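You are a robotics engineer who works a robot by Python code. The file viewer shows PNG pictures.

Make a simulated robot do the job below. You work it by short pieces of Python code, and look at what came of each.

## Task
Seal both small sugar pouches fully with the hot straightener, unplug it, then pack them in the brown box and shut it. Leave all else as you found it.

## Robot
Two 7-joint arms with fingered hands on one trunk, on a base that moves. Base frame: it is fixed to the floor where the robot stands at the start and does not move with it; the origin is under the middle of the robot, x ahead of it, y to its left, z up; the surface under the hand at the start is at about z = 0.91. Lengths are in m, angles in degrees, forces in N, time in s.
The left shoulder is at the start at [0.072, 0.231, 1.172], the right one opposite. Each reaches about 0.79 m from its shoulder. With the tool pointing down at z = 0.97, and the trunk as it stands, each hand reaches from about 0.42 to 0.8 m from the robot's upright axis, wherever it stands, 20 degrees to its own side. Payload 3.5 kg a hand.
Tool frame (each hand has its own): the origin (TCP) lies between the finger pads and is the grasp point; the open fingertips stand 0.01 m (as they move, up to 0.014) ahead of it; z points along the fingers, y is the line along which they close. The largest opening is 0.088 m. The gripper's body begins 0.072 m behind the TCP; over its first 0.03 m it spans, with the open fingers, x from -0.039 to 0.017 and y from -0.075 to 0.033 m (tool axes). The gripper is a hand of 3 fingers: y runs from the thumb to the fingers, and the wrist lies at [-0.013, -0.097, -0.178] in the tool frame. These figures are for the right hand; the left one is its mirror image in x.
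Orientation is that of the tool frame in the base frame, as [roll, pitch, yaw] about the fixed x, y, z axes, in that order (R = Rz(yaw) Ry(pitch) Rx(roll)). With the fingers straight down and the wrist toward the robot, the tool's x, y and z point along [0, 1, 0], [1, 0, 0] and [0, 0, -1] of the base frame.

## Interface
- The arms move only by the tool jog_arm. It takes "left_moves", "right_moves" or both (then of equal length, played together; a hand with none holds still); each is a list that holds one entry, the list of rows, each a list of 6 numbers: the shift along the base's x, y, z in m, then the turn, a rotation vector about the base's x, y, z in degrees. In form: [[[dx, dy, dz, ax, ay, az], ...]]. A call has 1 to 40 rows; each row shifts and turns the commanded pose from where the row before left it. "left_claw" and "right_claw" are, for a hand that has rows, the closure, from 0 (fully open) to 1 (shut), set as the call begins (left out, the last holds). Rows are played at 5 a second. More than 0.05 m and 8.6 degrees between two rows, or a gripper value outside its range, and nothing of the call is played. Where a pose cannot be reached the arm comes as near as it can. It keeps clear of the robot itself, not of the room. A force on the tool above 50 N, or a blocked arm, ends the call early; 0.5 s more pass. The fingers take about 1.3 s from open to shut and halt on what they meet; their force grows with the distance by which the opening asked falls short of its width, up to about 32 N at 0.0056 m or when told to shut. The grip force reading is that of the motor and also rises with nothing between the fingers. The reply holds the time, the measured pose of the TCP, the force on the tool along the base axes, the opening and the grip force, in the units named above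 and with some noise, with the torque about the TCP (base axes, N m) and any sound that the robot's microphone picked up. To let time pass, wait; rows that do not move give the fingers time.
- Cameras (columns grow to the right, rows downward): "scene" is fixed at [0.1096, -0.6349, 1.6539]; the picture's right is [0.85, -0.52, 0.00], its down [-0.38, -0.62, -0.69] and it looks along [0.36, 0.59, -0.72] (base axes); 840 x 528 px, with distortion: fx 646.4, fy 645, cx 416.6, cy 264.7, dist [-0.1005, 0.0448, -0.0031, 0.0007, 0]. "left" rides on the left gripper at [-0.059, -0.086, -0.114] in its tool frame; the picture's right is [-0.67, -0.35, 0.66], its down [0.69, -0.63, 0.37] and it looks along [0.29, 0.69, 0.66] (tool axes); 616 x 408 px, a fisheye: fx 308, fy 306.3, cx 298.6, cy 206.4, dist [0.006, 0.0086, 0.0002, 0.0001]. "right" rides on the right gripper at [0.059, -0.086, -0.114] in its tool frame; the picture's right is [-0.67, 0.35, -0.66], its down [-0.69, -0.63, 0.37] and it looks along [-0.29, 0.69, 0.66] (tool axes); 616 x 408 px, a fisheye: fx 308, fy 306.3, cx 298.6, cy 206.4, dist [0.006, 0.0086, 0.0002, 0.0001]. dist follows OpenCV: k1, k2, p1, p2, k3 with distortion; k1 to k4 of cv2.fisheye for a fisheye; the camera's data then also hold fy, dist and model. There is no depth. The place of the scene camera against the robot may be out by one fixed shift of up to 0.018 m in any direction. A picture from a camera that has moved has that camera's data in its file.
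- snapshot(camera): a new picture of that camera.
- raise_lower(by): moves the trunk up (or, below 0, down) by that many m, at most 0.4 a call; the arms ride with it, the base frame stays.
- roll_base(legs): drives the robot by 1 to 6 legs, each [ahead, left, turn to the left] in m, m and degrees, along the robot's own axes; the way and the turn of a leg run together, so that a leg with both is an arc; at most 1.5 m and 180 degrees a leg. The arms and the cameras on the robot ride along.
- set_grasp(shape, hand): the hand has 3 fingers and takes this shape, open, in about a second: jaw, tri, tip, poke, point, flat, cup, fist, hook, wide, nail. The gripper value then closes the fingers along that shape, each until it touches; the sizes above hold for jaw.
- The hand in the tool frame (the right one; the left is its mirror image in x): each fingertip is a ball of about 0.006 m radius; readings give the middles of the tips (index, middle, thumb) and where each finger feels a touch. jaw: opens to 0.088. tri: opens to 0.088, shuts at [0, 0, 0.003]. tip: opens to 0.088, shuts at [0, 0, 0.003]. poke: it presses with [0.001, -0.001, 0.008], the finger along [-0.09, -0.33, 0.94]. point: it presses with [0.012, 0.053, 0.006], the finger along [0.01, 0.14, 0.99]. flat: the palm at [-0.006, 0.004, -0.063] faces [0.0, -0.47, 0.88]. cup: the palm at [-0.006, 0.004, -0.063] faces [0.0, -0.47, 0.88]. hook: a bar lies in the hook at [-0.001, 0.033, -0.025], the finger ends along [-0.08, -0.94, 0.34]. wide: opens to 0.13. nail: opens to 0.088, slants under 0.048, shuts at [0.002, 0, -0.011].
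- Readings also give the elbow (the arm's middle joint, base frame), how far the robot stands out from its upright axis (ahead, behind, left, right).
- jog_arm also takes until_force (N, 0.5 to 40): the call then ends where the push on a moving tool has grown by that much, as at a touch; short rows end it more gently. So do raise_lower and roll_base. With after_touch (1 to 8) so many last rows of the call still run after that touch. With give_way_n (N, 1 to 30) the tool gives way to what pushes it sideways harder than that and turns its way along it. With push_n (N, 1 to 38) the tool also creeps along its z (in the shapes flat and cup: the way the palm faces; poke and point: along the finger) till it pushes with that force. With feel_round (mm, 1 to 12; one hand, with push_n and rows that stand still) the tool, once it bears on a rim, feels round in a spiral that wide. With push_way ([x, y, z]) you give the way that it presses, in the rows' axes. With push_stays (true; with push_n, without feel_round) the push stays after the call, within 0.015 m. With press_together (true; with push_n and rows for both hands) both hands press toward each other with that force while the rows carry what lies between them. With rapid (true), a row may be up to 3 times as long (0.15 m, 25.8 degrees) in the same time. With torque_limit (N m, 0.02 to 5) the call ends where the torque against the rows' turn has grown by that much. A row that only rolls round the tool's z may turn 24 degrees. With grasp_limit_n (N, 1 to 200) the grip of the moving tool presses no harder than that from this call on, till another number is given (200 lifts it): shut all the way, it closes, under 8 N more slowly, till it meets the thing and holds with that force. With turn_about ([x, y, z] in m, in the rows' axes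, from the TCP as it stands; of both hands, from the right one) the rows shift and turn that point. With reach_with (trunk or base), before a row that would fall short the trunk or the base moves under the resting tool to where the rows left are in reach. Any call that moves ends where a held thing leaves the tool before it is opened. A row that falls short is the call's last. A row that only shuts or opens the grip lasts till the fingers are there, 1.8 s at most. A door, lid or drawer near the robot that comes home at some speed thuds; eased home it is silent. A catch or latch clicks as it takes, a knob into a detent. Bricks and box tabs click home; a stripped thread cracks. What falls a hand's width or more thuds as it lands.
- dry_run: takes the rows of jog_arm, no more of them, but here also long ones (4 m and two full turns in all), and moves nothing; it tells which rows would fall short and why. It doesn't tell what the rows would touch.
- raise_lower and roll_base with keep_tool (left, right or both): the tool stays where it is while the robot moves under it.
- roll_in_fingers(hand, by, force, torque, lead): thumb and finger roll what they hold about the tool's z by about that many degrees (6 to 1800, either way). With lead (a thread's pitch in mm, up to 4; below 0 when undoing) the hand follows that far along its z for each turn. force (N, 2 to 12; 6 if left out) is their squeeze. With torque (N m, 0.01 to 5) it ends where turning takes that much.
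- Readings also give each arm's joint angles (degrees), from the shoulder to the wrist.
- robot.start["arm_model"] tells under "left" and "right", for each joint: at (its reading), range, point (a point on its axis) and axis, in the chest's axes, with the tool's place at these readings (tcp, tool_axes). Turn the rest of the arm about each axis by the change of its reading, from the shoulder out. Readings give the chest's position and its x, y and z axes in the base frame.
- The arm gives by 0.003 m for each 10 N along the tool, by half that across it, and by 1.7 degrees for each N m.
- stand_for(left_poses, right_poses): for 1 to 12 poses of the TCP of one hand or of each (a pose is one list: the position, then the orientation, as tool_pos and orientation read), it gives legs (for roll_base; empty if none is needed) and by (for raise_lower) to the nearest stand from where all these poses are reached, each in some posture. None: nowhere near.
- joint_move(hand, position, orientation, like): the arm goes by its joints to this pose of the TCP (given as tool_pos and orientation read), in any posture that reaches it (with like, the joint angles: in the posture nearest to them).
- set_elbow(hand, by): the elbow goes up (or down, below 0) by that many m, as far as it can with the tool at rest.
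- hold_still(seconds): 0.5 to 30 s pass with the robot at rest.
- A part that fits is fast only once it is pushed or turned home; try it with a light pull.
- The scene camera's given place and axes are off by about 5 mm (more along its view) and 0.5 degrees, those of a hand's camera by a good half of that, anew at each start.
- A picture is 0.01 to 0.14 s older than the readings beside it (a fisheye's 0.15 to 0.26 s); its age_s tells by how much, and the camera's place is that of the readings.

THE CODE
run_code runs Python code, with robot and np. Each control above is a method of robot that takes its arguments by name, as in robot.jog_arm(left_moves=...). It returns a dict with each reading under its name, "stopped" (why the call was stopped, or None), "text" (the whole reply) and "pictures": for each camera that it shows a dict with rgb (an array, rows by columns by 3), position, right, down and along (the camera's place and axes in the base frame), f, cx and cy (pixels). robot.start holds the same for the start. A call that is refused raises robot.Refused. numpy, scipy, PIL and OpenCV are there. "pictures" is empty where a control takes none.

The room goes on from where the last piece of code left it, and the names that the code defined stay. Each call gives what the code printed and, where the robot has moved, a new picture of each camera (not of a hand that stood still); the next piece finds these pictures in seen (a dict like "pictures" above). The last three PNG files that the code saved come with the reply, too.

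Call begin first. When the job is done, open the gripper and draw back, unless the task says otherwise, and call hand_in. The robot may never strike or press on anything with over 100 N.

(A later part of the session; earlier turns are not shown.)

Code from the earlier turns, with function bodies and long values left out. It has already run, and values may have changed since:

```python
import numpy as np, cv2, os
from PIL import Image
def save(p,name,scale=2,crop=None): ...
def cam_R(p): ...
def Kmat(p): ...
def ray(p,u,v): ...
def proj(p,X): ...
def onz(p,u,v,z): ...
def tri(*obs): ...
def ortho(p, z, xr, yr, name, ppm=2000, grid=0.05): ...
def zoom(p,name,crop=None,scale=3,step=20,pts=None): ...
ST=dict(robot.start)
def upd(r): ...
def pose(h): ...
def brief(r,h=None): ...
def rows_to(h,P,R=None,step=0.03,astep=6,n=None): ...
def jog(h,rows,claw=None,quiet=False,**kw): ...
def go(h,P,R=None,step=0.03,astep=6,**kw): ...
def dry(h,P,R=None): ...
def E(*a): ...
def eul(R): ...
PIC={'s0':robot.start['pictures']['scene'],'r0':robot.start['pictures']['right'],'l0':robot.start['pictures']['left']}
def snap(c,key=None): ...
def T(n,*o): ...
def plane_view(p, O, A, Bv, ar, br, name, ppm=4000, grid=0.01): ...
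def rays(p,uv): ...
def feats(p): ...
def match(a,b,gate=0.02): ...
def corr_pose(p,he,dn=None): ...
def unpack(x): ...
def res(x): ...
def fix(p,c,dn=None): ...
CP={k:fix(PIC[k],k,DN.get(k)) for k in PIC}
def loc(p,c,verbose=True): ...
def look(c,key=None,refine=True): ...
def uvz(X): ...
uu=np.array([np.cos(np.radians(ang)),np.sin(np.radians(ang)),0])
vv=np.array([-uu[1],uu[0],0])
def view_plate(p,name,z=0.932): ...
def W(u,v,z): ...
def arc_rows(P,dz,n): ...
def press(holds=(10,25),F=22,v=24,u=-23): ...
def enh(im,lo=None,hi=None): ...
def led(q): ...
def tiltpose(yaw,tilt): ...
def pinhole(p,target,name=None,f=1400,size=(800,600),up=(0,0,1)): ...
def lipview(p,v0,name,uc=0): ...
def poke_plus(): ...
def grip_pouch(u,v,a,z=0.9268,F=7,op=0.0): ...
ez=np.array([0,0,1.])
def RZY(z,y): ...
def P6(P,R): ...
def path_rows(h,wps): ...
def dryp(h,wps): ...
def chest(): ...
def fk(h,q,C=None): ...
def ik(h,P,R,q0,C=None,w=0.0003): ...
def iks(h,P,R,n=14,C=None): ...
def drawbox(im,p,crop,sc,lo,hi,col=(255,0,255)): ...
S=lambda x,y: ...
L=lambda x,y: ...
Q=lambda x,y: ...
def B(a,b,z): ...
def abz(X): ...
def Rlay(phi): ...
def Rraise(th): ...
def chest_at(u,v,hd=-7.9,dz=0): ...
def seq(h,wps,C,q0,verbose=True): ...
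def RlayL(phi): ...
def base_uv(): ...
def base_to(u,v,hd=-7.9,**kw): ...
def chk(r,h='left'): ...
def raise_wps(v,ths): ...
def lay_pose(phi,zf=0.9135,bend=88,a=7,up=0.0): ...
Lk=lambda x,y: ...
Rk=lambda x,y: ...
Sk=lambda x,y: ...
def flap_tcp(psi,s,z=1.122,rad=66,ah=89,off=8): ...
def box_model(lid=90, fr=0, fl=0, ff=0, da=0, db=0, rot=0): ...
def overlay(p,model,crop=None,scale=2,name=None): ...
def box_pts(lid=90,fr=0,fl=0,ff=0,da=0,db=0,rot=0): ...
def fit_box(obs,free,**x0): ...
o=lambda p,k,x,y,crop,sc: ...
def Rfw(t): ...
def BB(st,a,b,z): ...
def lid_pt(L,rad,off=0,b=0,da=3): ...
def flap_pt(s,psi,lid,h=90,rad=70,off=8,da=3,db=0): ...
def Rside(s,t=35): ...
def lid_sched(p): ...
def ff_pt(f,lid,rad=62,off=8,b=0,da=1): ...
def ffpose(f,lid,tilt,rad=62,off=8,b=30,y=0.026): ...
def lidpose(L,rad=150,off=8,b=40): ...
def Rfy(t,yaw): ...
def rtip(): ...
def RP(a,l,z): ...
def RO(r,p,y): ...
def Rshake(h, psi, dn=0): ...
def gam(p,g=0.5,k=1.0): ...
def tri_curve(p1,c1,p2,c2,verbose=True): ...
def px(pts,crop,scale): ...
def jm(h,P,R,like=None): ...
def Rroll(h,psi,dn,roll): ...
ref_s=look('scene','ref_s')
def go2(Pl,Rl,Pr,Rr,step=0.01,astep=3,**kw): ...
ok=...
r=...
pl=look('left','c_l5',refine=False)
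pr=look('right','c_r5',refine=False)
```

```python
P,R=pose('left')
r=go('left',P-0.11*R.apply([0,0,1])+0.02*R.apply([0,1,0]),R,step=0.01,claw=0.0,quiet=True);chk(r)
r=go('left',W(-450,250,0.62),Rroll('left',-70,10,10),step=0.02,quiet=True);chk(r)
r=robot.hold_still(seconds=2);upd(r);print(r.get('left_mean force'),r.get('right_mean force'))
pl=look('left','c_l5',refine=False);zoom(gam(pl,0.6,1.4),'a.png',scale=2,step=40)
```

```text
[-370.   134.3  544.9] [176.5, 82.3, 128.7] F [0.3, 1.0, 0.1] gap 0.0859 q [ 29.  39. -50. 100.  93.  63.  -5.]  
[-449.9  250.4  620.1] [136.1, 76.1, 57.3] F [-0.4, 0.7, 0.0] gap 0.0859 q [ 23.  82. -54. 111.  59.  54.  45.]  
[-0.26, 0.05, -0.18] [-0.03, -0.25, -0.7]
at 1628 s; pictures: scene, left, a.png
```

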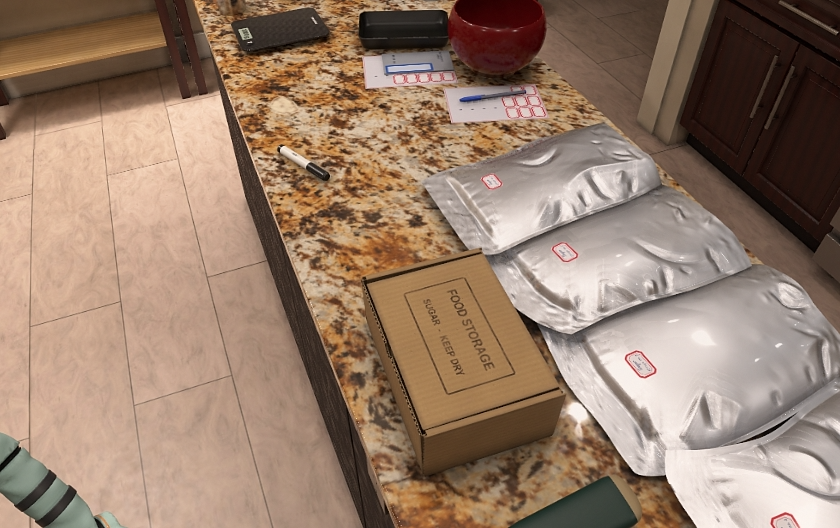

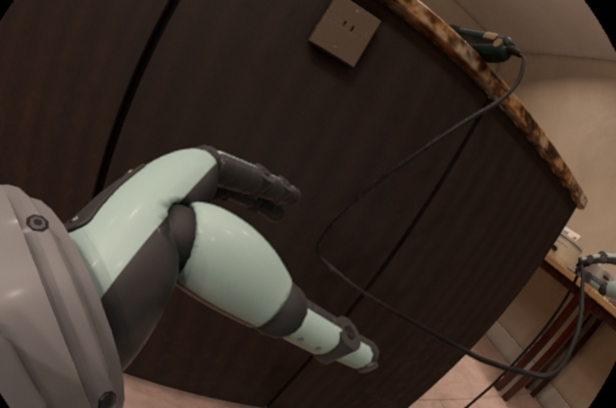

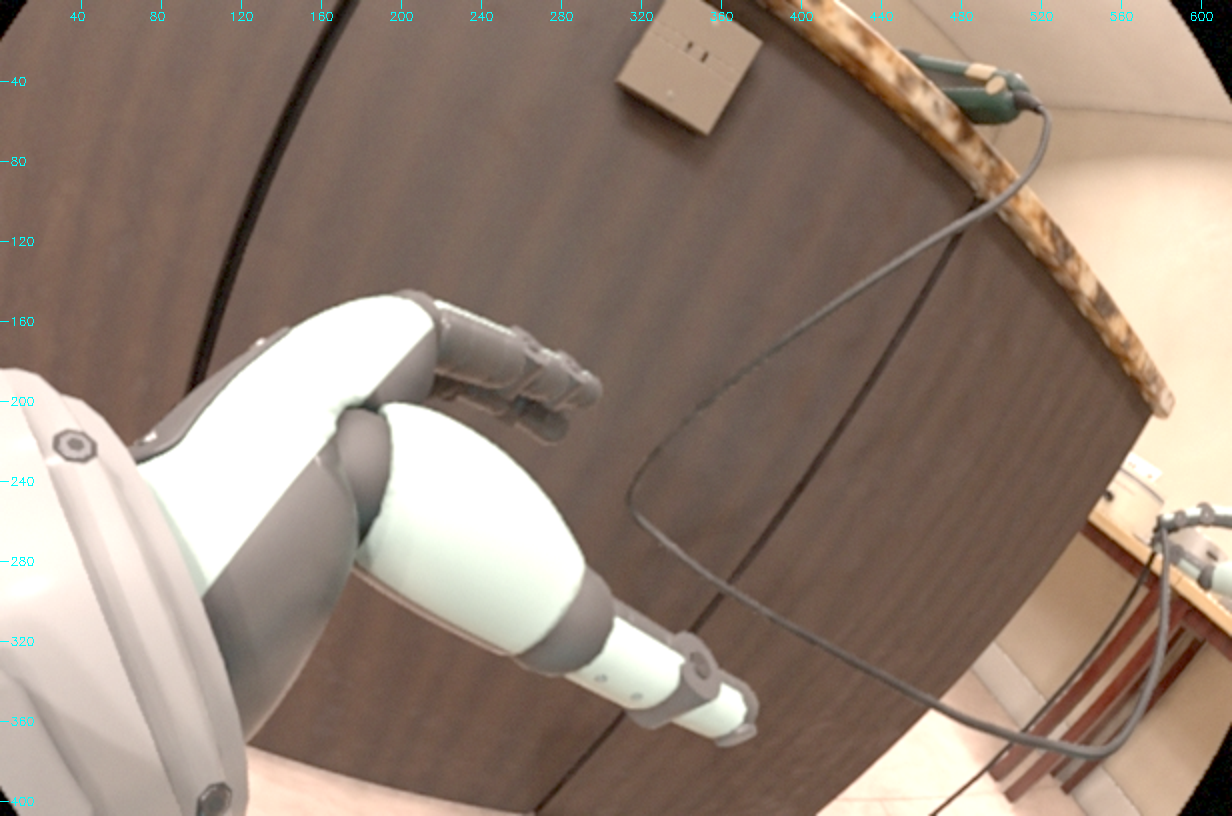

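```python
def smove():
    a=ref_s['rgb'].astype(np.float32);p=look('scene','cur_s');b=p['rgb'].astype(np.float32);out={}
    for n,(x0,y0,x1,y1) in dict(iron=(560,476,640,520),box=(430,300,540,430)).items():
        t=cv2.cvtColor(a[y0:y1,x0:x1],cv2.COLOR_RGB2GRAY);X0,Y0=x0-25,y0-25
        s=cv2.matchTemplate(cv2.cvtColor(b[Y0:min(528,y1+25),X0:x1+25],cv2.COLOR_RGB2GRAY),t,cv2.TM_CCOEFF_NORMED)
        j,i=np.unravel_index(s.argmax(),s.shape);out[n]=(int(i-25),int(j-25),round(float(s.max()),3))
    print(out)
r=go('right',W(-420,-200,0.76),Rroll('right',10,20,85),step=0.01,quiet=True);chk(r,'right')
r=robot.raise_lower(by=0.15);upd(r);chk(r);chk(r,'right');smove()
r=robot.raise_lower(by=0.2);upd(r);chk(r);chk(r,'right');smove()
print(uvz(ST['chest position']),ST['chest axes'],ST['trunk travel left (down, up)'],ST['stands out'])
pl=look('left','c_l5',refine=False)
```

```text
[-419.8 -201.5  759.6] [110.0, -4.8, 90.3] F [0.1, -0.4, -0.4] gap 0.0 q [  2.   8.  -6. 140. -22. -10.  36.]  
[-449.9  250.4  769.4] [135.3, 76.1, 56.2] F [0.0, -0.1, 0.3] gap 0.0859 q [ 19.  66. -53.  93.  46.  42.  65.]  
[-419.2 -200.6  908.8] [110.3, -4.5, 90.2] F [0.6, 0.0, -0.6] gap 0.0 q [ -1.   5.  -6. 123.  -8.  -5.  19.]  
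{'iron': (0, 0, 0.99), 'box': (0, 0, 0.999)}
[-450.5  250.5  969.5] [135.8, 76.2, 56.5] F [0.2, -0.2, 0.9] gap 0.0859 q [ 19.  57. -55.  80.  35.  40.  78.]  
[-419.1 -201.3 1107.6] [110.1, -4.9, 90.2] F [-0.3, -0.1, -0.9] gap 0.0 q [ -1.   5.  -6. 111.  -8.  -2.  19.]  
{'iron': (0, 0, 0.99), 'box': (0, 0, 0.999)}
[-952.5   -8.8 1316.7] [[0.9903, -0.1385, -0.0134], [0.1385, 0.9904, -0.0008], [0.0134, -0.001, 0.9999]] [-0.391, 0.063] [0.535, 0.263, 0.544, 0.311]
at 1637 s; pictures: scene, right, left
```

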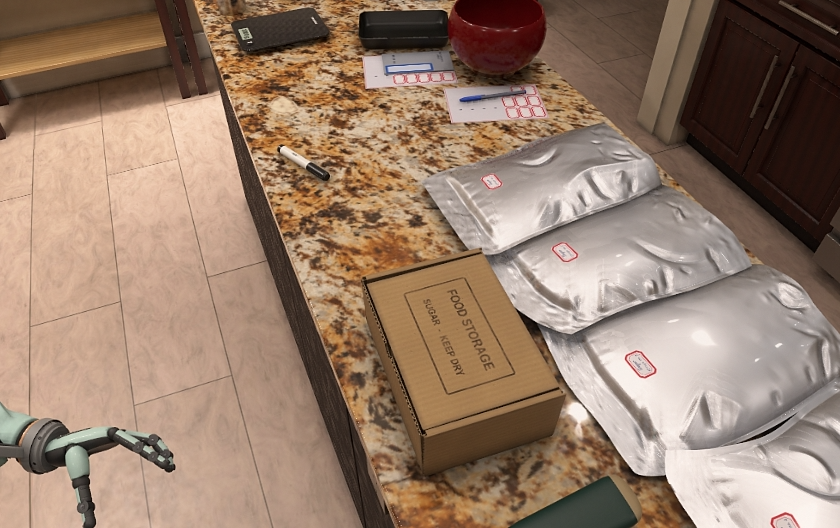

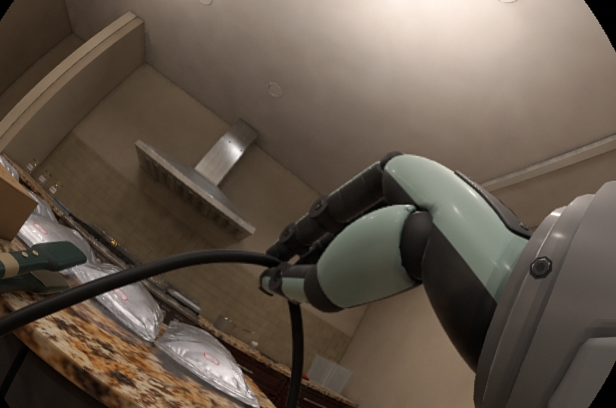

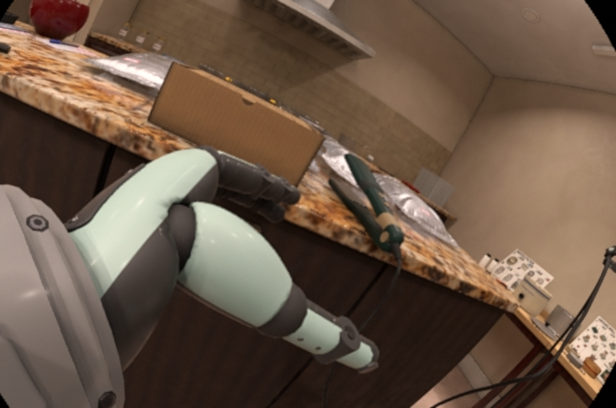

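```python
RV=Rroll('left',-50,55,75)
print(np.round([RV.apply([0.29,0.69,0.66])@x for x in (uu,vv,ez)],2))
dryp('left',[(W(-460,230,1.05),Rroll('left',-60,30,40)),(W(-450,150,1.2),RV)]);
wr=[(W(-400,-240,1.3),Rroll('right',8,15,90)),(W(-370,-280,1.55),Rroll('right',5,0,90))]
dryp('right',wr);seq('right',wr,chest(),ST['right_joint angles']);
r=go('left',W(-460,230,1.05),Rroll('left',-60,30,40),quiet=True);chk(r)
r=go('left',W(-450,150,1.2),RV,quiet=True);chk(r)
```

```text
[ 0.91 -0.37 -0.2 ]
every row is in reach
left fingertips at the last pose, as now bent (base frame): [[-0.005, -0.333, 1.228], [0.006, -0.323, 1.225], [-0.067, -0.275, 1.172]]
every row is in reach
right fingertips at the last pose, as now bent (base frame): [[-0.01, -0.732, 1.556], [-0.011, -0.747, 1.554], [-0.011, -0.736, 1.543]]
[ 18.  20.   1. 125.  11. -33.  28.] err 0.000 elbow [-793. -344. 1056.] wrist [-593. -280. 1252.]
[ 52.  31.   9. 111.  20. -42.  32.] err 0.000 elbow [-655. -366. 1194.] wrist [-546. -308. 1453.]
[-459.5  228.7 1049.6] [131.7, 41.6, 53.1] F [0.1, 0.1, 0.2] gap 0.0859 q [  6.  59. -30. 105.  40.   9.  50.]  
[-450.5  149.6 1202.1] [146.2, 8.4, 44.3] F [0.7, -0.6, 0.5] gap 0.0859 q [ 43.  75. -42. 124.  59. -30.  51.]
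at 1642 s; pictures: scene, left
```

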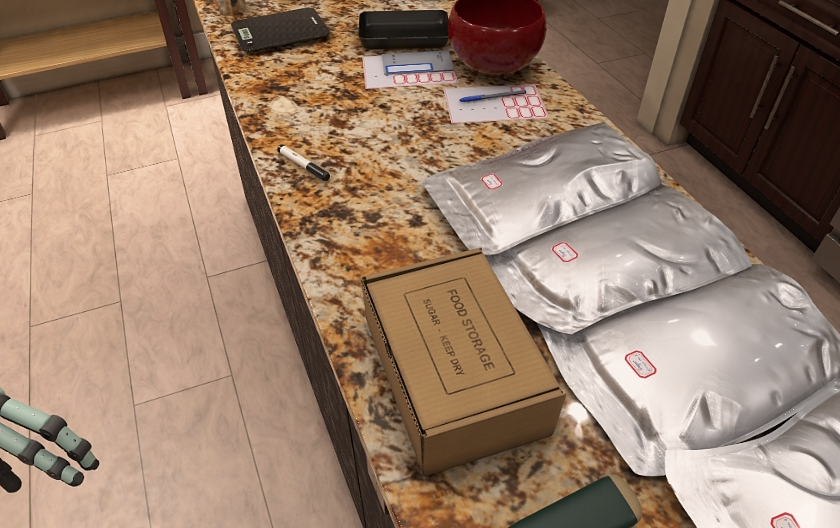

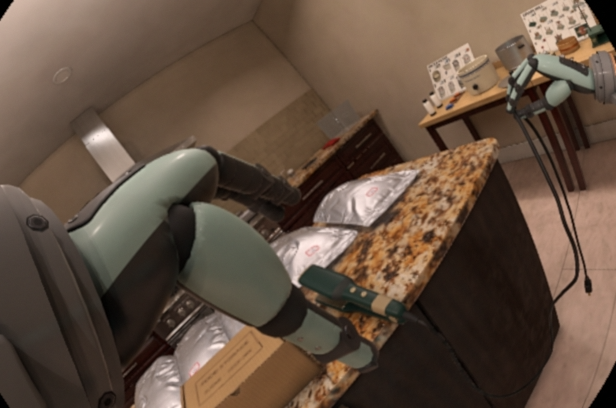

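```python
r=go('right',*wr[0],step=0.012,quiet=True);chk(r,'right');smove()
r=go('right',W(-380,-260,1.45),Rroll('right',5,5,90),step=0.01,quiet=True);chk(r,'right');smove()
r=robot.hold_still(seconds=2);upd(r);print(r.get('right_mean force'))
pl=look('left','c_l6');zoom(gam(pl,0.7,1.2),'a.png',crop=(300,0,616,408),scale=2.8,step=20)
```

```text
[-400.1 -239.6 1299.2] [105.1, 0.1, 90.1] F [0.4, -0.4, -0.3] gap 0.0 q [ 18.  20.   0. 126.  10. -34.  29.]  
{'iron': (0, 0, 0.99), 'box': (0, 0, 0.999)}
[-379.4 -259.  1449.5] [95.1, 0.4, 87.2] F [-0.9, -0.5, -1.6] gap 0.0 q [ 38.  24.   6. 121.  14. -42.  31.]  
{'iron': (0, 0, 0.99), 'box': (0, 0, 0.999)}
[-0.08, -0.02, -1.0]
loc 162 [ 0.  -1.1  0.1] [-0.06  0.04  0.05]
at 1652 s; pictures: scene, right, a.png
```

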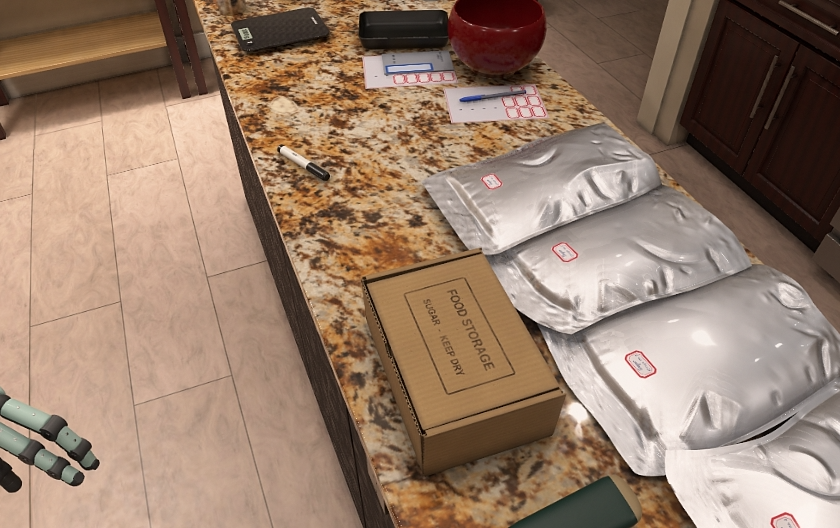

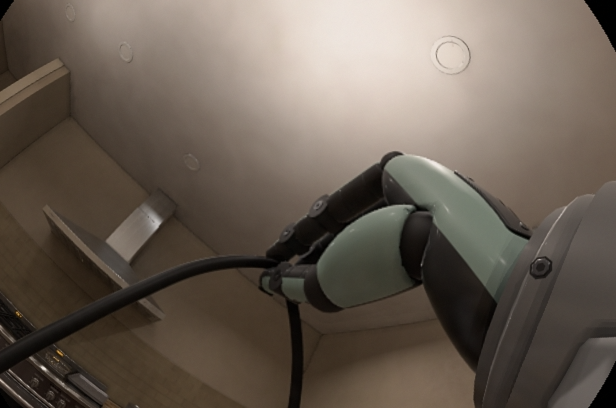

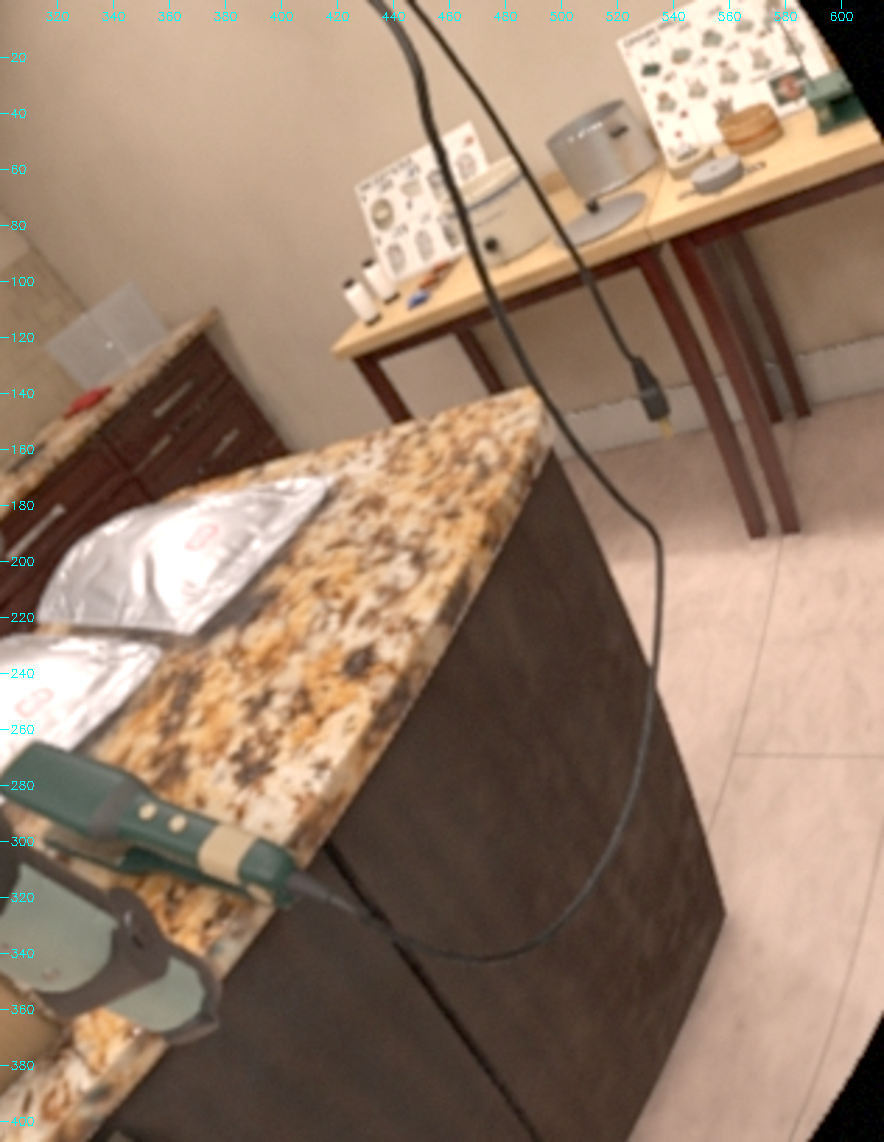

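```python
d=ray(pl,538,155)
for v in (-270,-300,-330):
    t=((W(0,v,0)-pl['position'])@vv)/(d@vv);print(uvz(pl['position']+t*d))
O=W(0,0,0.91)
a=plane_view(CP['c_r1'],O,-vv,uu,(-0.1,0.65),(-0.25,0.3),None,ppm=1400,grid=0.05)
b=plane_view(loc(PIC['n_r2'],'right'),O,-vv,uu,(-0.1,0.65),(-0.25,0.3),None,ppm=1400,grid=0.05)
c=plane_view(pl,O,-vv,uu,(-0.1,0.65),(-0.25,0.3),None,ppm=1400,grid=0.05)
Image.fromarray(a).save('a.png');Image.fromarray(b).save('b.png');Image.fromarray(c).save('c.png')
```

```text
[-394.  -270.   994.3]
[-381.7 -300.   977.1]
[-369.4 -330.   959.8]
loc 2661 [-2.1 -0.4  0.1] [ 0.12  0.01 -0.  ]
at 1652 s; pictures: a.png, b.png, c.png
```

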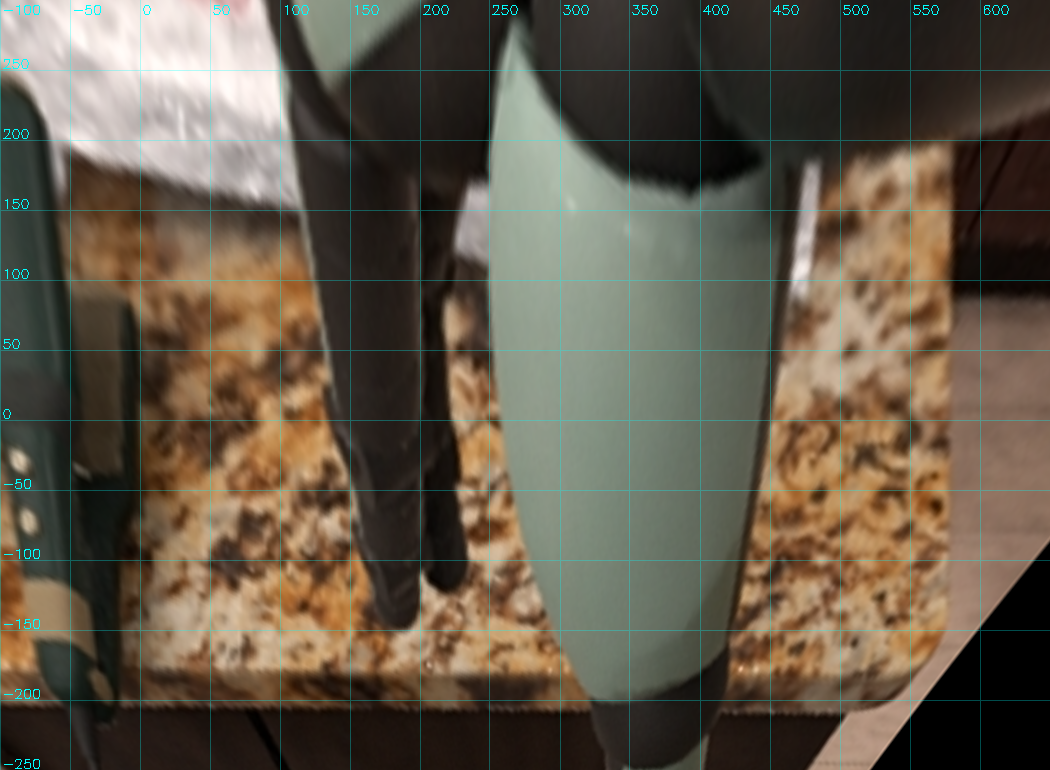

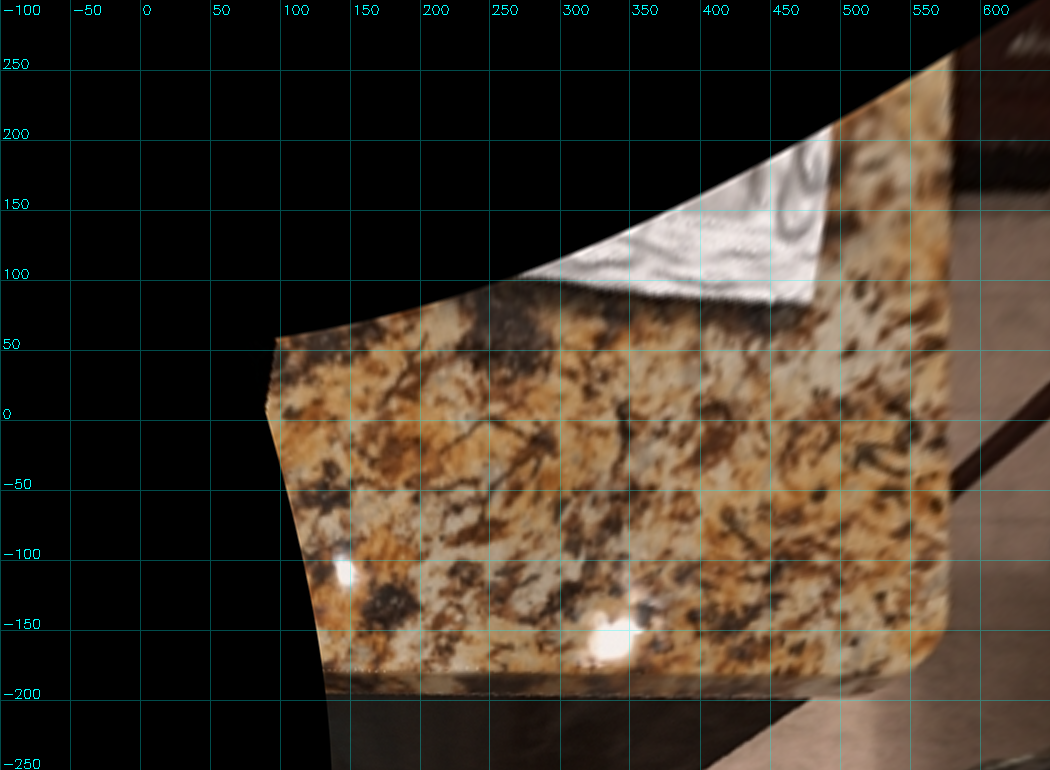

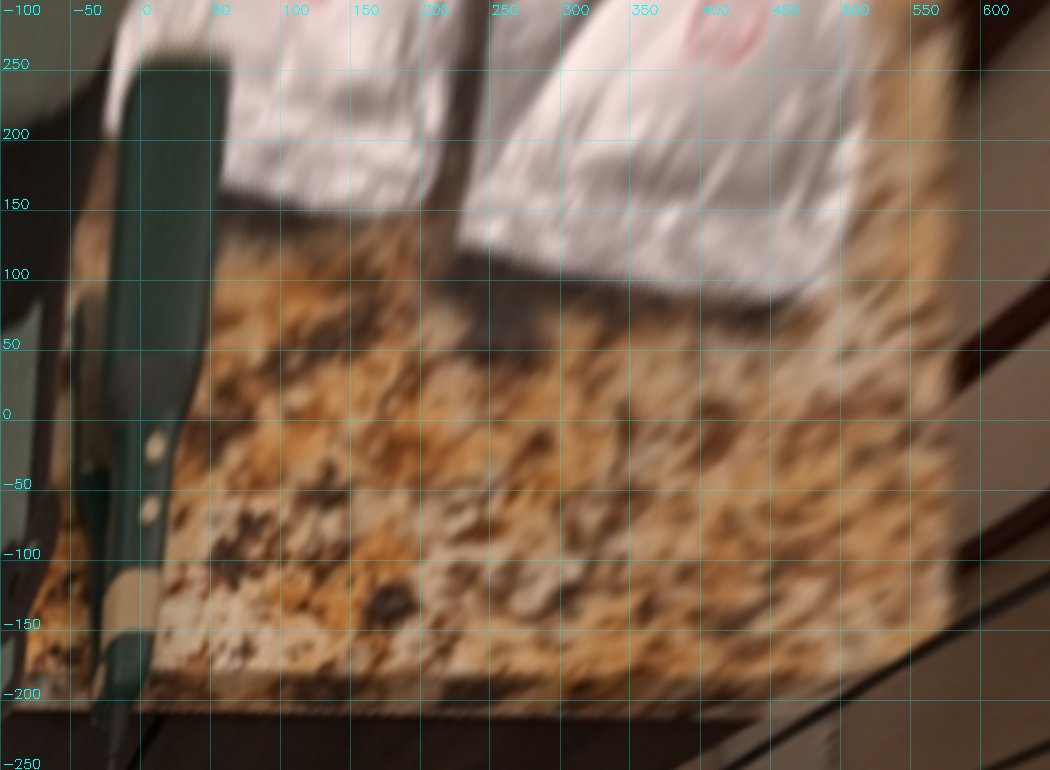

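```python
r=go('right',W(-370,-300,1.455),Rroll('right',5,5,90),step=0.005,quiet=True);chk(r,'right')
r=base_to(-800,-40,-7.9,until_force=10);chk(r,'right');smove()
r=robot.hold_still(seconds=2);upd(r);print(r.get('right_mean force'))
pl=look('left','c_l7');zoom(gam(pl,0.7,1.2),'a.png',crop=(250,0,616,408),scale=2.6,step=20)
```

```text
[-370.5 -300.6 1455. ] [94.9, 0.0, 87.1] F [-0.1, -0.1, -1.2] gap 0.0 q [ 37.  31.   9. 116.  20. -38.  31.]  
base [-803.   -40.3   -8. ] None []
[-249.7 -331.4 1456. ] [94.8, 0.0, 86.9] F [0.4, -0.8, -0.4] gap 0.0 q [ 37.  31.  10. 117.  20. -38.  31.]  
{'iron': (0, 0, 0.99), 'box': (0, 0, 0.998)}
[0.06, -0.11, -1.25]
loc 714 [-0.1 -0.9  0. ] [ 0.07 -0.11 -0.04]
at 1660 s; pictures: scene, right, left, a.png
```

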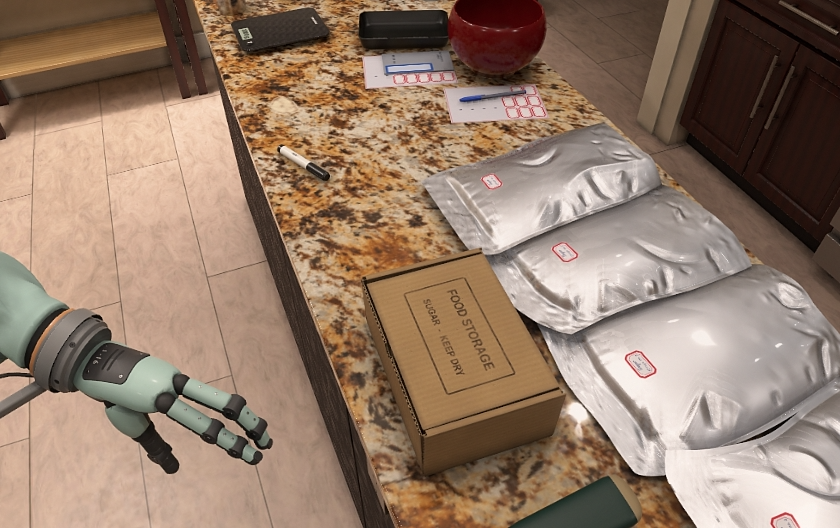

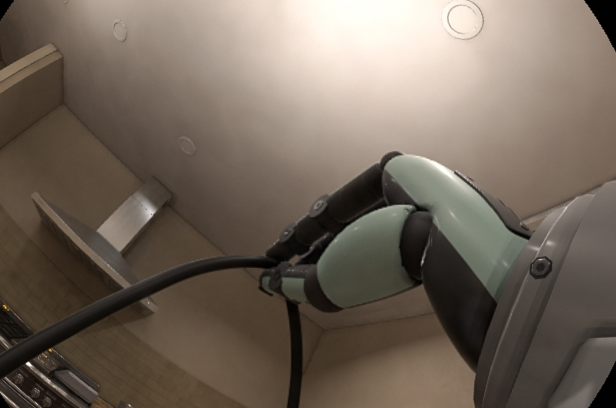

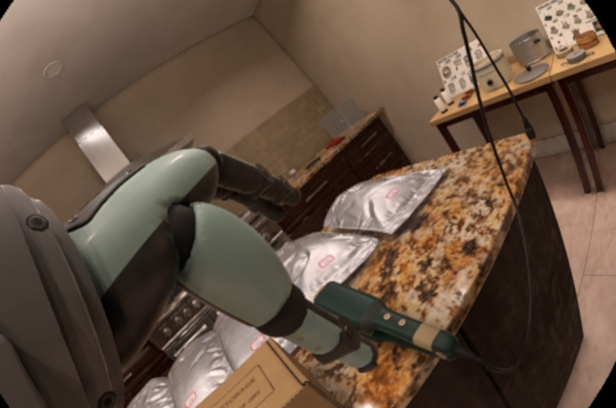

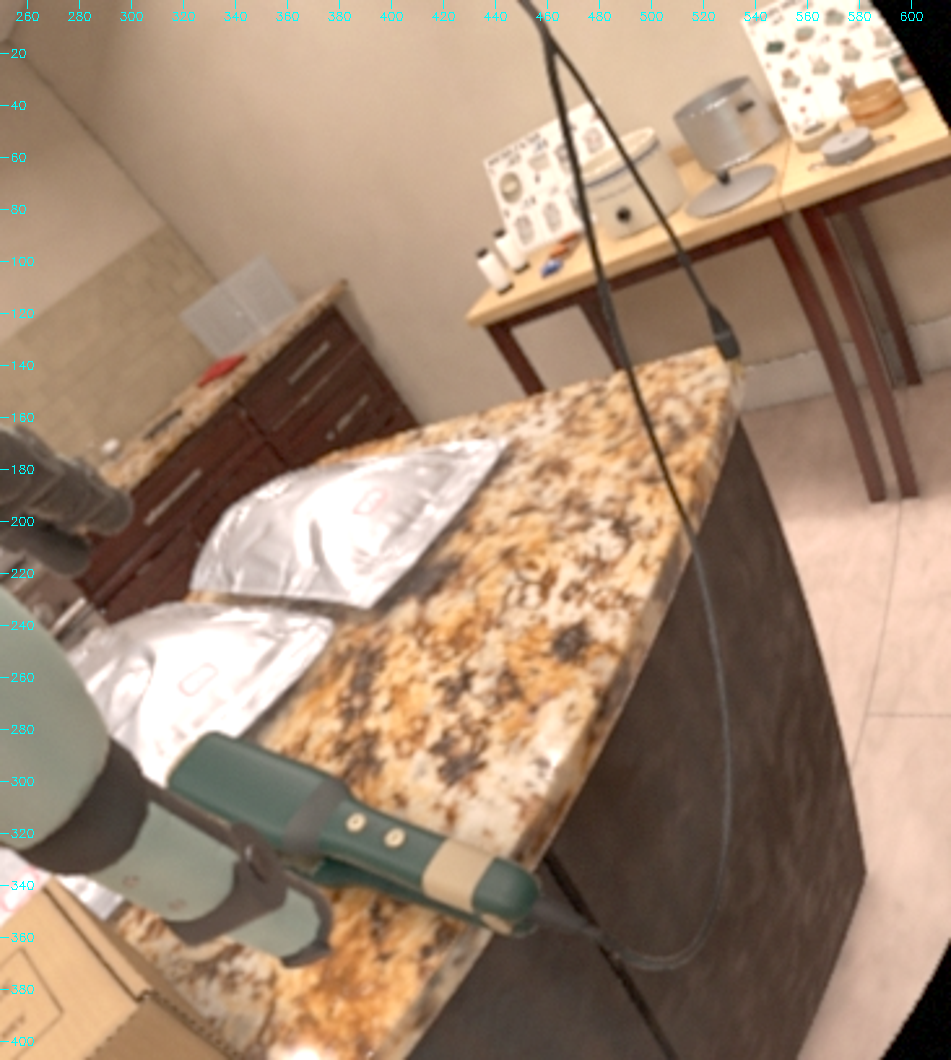

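```python
r=base_to(-650,-70,-7.9,until_force=10,keep_tool='left');chk(r,'right');chk(r);smove()
r=go('right',W(-40,-440,1.44),Rroll('right',0,10,90),step=0.006,quiet=True);chk(r,'right');smove()
r=robot.hold_still(seconds=3);upd(r);print(r.get('right_mean force'))
pl=look('left','c_l8');zoom(gam(pl,0.7,1.2),'a.png',crop=(250,0,616,408),scale=2.6,step=20)
```

```text
base [-707.1  -60.4   -8. ] None []
[-149.  -351.5 1454.3] [94.9, -0.1, 87.1] F [0.4, -0.3, -0.7] gap 0.0 q [ 37.  31.  10. 117.  20. -38.  31.]  
[-324.1  118.  1201.7] [146.1, 8.5, 44.1] F [-0.5, -0.1, 0.1] gap 0.0859 q [ 18.  88. -22. 143.  46. -28.  66.]  
{'iron': (0, 0, 0.99), 'box': (0, 0, 0.998)}
[ -40.7 -438.  1440.9] [100.2, 0.1, 82.2] F [-1.0, 1.0, -0.9] gap 0.0 q [ 47.  41.   4.  85.  22. -20.  24.]  
{'iron': (0, 0, 0.99), 'box': (0, 0, 0.998)}
[-0.28, 0.07, -1.01]
loc 682 [-1.1 -0.2 -0.3] [0.05 0.02 0.  ]
at 1675 s; pictures: scene, right, a.png
```

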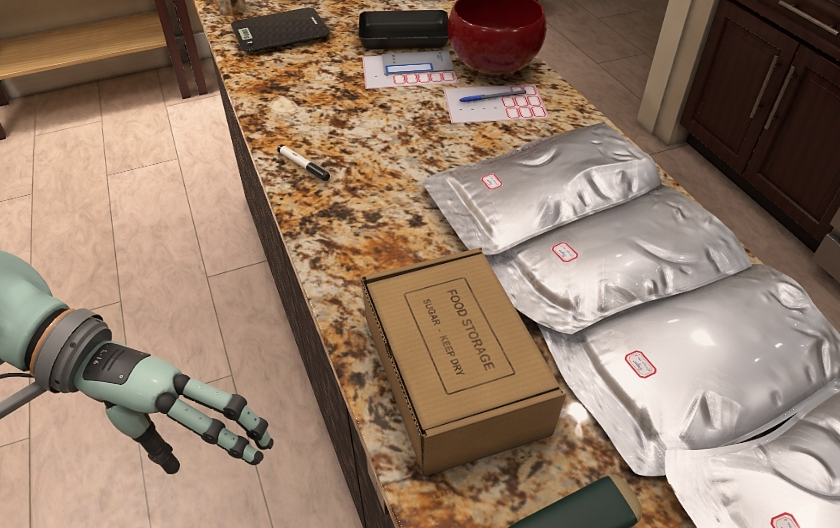

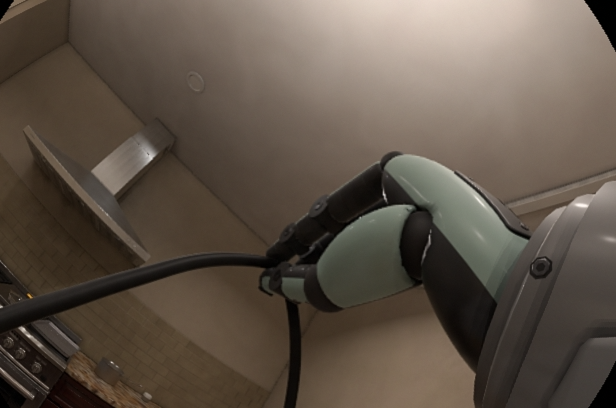

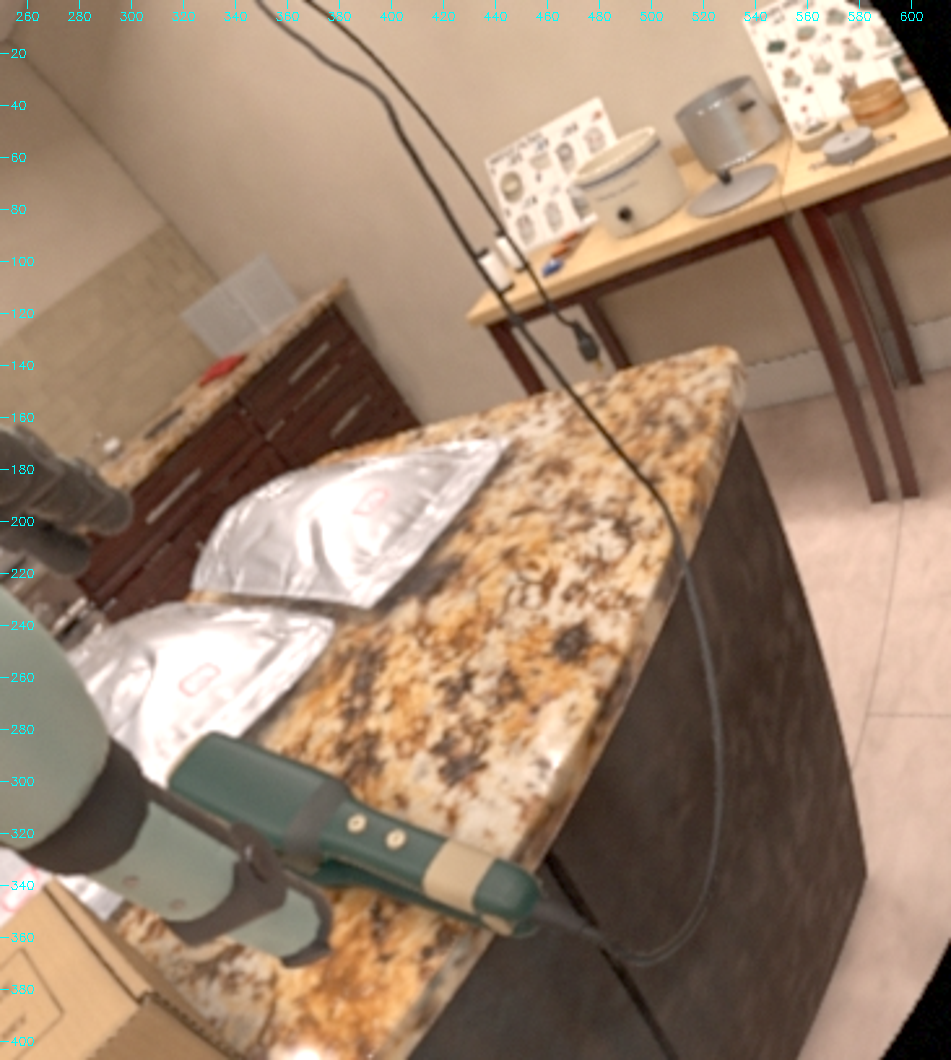

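```python
d=ray(pl,481,143)
for v in (-450,-480,-510):
    t=((W(0,v,0)-pl['position'])@vv)/(d@vv);print(uvz(pl['position']+t*d))
r=base_to(-630,-30,-7.9,keep_tool='right');chk(r,'right');chk(r);smove()
wr=[(W(-20,-430,1.385),Rroll('right',0,10,90)),(W(-5,-340,1.33),Rroll('right',5,20,90)),(W(5,-250,1.24),Rroll('right',15,30,90)),(W(0,-180,1.13),Rroll('right',25,40,90)),(W(-35,-140,1.03),Rroll('right',40,50,90)),(W(-80,-125,0.935),Rroll('right',50,55,90))]
dryp('right',wr);seq('right',wr,chest(),ST['right_joint angles']);
pl=look('left','c_l8');zoom(gam(pl,0.7,1.2),'a.png',crop=(250,0,616,408),scale=2.6,step=20)
```

```text
[ -85.3 -450.   974.7]
[ -66.9 -480.   960.7]
[ -48.5 -510.   946.7]
base [-628.6  -27.8   -8.1] None []
[ -43.6 -440.4 1441.8] [100.1, 0.1, 82.1] F [0.4, 0.4, -1.0] gap 0.0 q [ 34.  48.  12. 102.  30. -27.  30.]  
[-249.5  147.6 1204.1] [146.3, 8.4, 44.4] F [0.3, 1.2, -0.6] gap 0.0859 q [ 18.  88. -23. 142.  46. -27.  65.]  
{'iron': (0, 0, 0.99), 'box': (0, 0, 0.998)}
every row is in reach
right fingertips at the last pose, as now bent (base frame): [[0.297, -0.616, 0.934], [0.306, -0.629, 0.932], [0.292, -0.627, 0.927]]
[ 32.  41.  10.  97.  23. -18.  25.] err 0.000 elbow [-441. -452. 1148.] wrist [-212. -443. 1320.]
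[ 33.  33.   3. 101.  23. -30.  27.] err 0.000 elbow [-429. -416. 1128.] wrist [-203. -370. 1300.]
[ 32.  31.  -9.  98.  27. -29.  25.] err 0.000 elbow [-429. -402. 1116.] wrist [-187. -315. 1245.]
[ 33.  32. -24.  89.  32. -22.  21.] err 0.000 elbow [-428. -400. 1116.] wrist [-175. -275. 1170.]
[ 45.  44. -57.  81.  39.  -2.  25.] err 0.000 elbow [-398. -432. 1175.] wrist [-171. -271. 1104.]
[ 49.  41. -77.  71.  30.  16.  27.] err 0.000 elbow [-386. -415. 1175.] wrist [-187. -272. 1025.]
loc 1133 [-0.1 -1.3  0.6] [ 0.02 -0.03 -0.  ]
at 1683 s; pictures: scene, left, a.png
```

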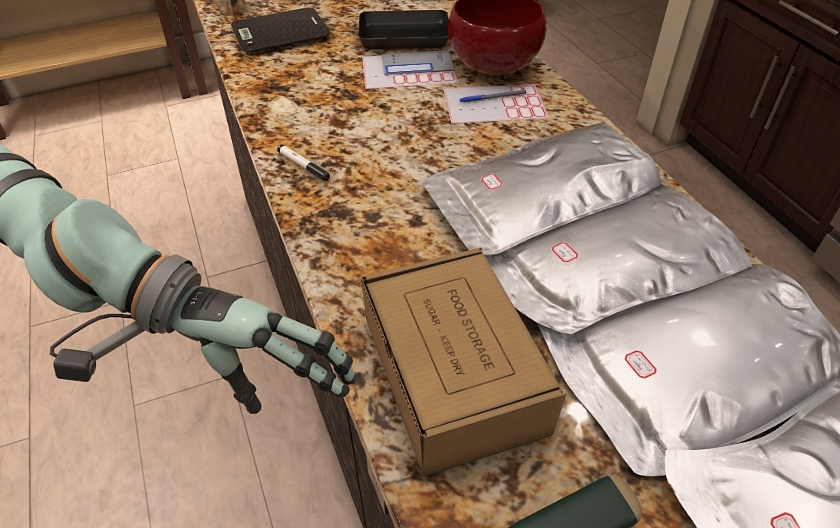

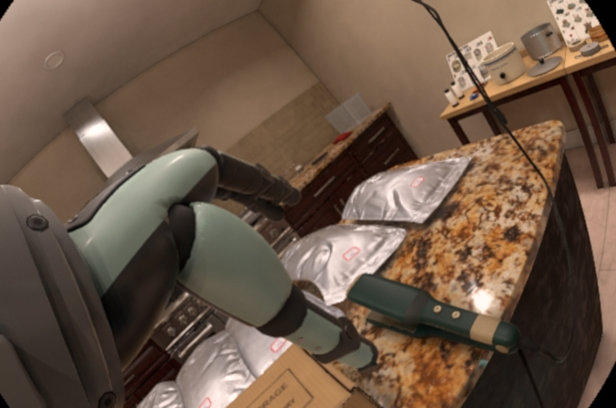

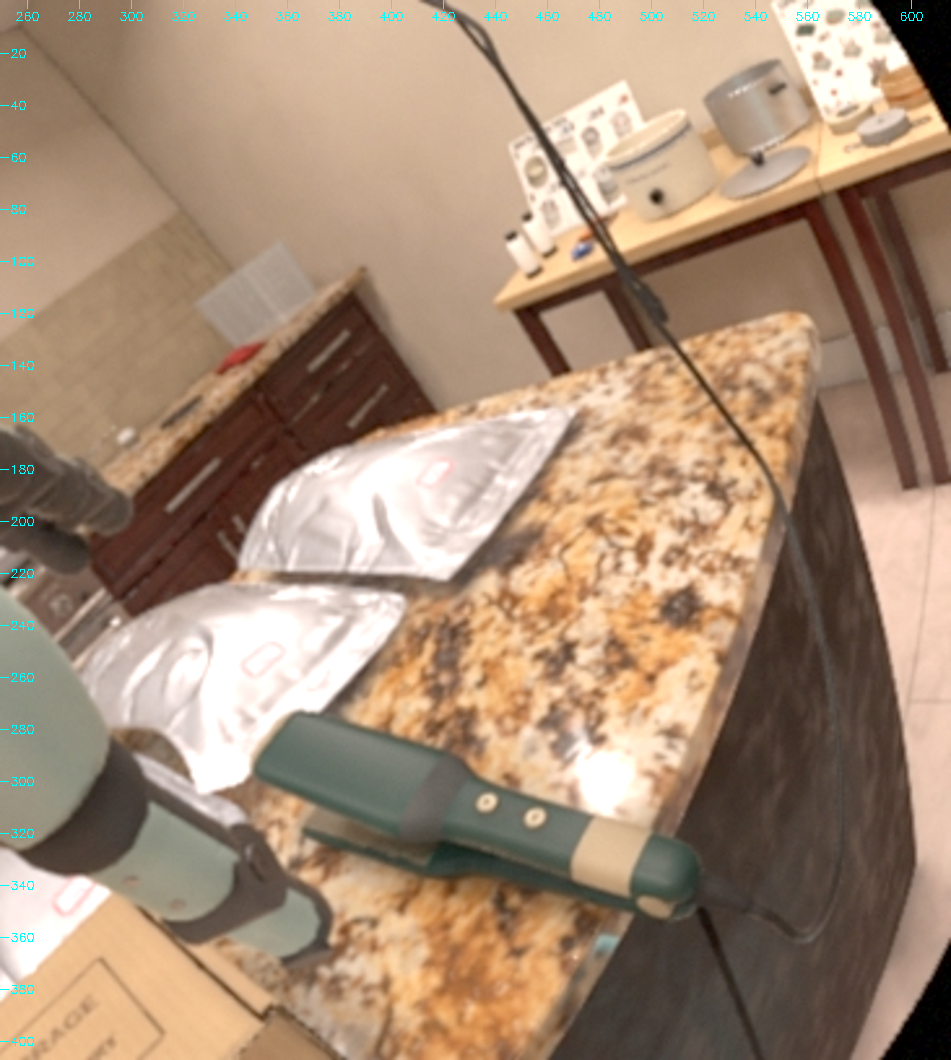

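```python
r=go('right',W(-15,-435,1.43),Rroll('right',0,10,90),step=0.003,quiet=True);chk(r,'right')
r=go('right',W(-15,-425,1.375),Rroll('right',0,10,90),step=0.004,quiet=True);chk(r,'right')
pl=look('left','c_l9');zoom(gam(pl,0.7,1.2),'a.png',crop=(330,0,616,300),scale=3.2,step=20)
r=go('right',*wr[1],step=0.006,quiet=True);chk(r,'right');smove()
pl=look('left','c_l10');zoom(gam(pl,0.7,1.2),'b.png',crop=(330,0,616,380),scale=3,step=20)
```

```text
[ -13.2 -434.1 1430.2] [100.2, 0.1, 82.1] F [0.8, -0.2, -1.4] gap 0.0 q [ 37.  45.   9.  96.  27. -23.  27.]  
[ -15.  -424.1 1375.2] [100.0, -0.3, 82.2] F [-0.1, -0.5, 0.4] gap 0.0 q [ 31.  39.  10.  98.  21. -18.  24.]  
loc 1034 [ 0.1 -1.4  0.5] [ 0.02 -0.04  0.  ]
[  -5.4 -340.2 1330.2] [109.6, -0.1, 87.1] F [-0.6, 0.1, 0.5] gap 0.0 q [ 32.  33.   4. 102.  23. -31.  27.]  
{'iron': (0, 0, 0.989), 'box': (0, 0, 0.998)}
loc 1042 [ 0.  -1.3  0.5] [ 0.   -0.04  0.  ]
at 1693 s; pictures: scene, right, a.png, b.png
```

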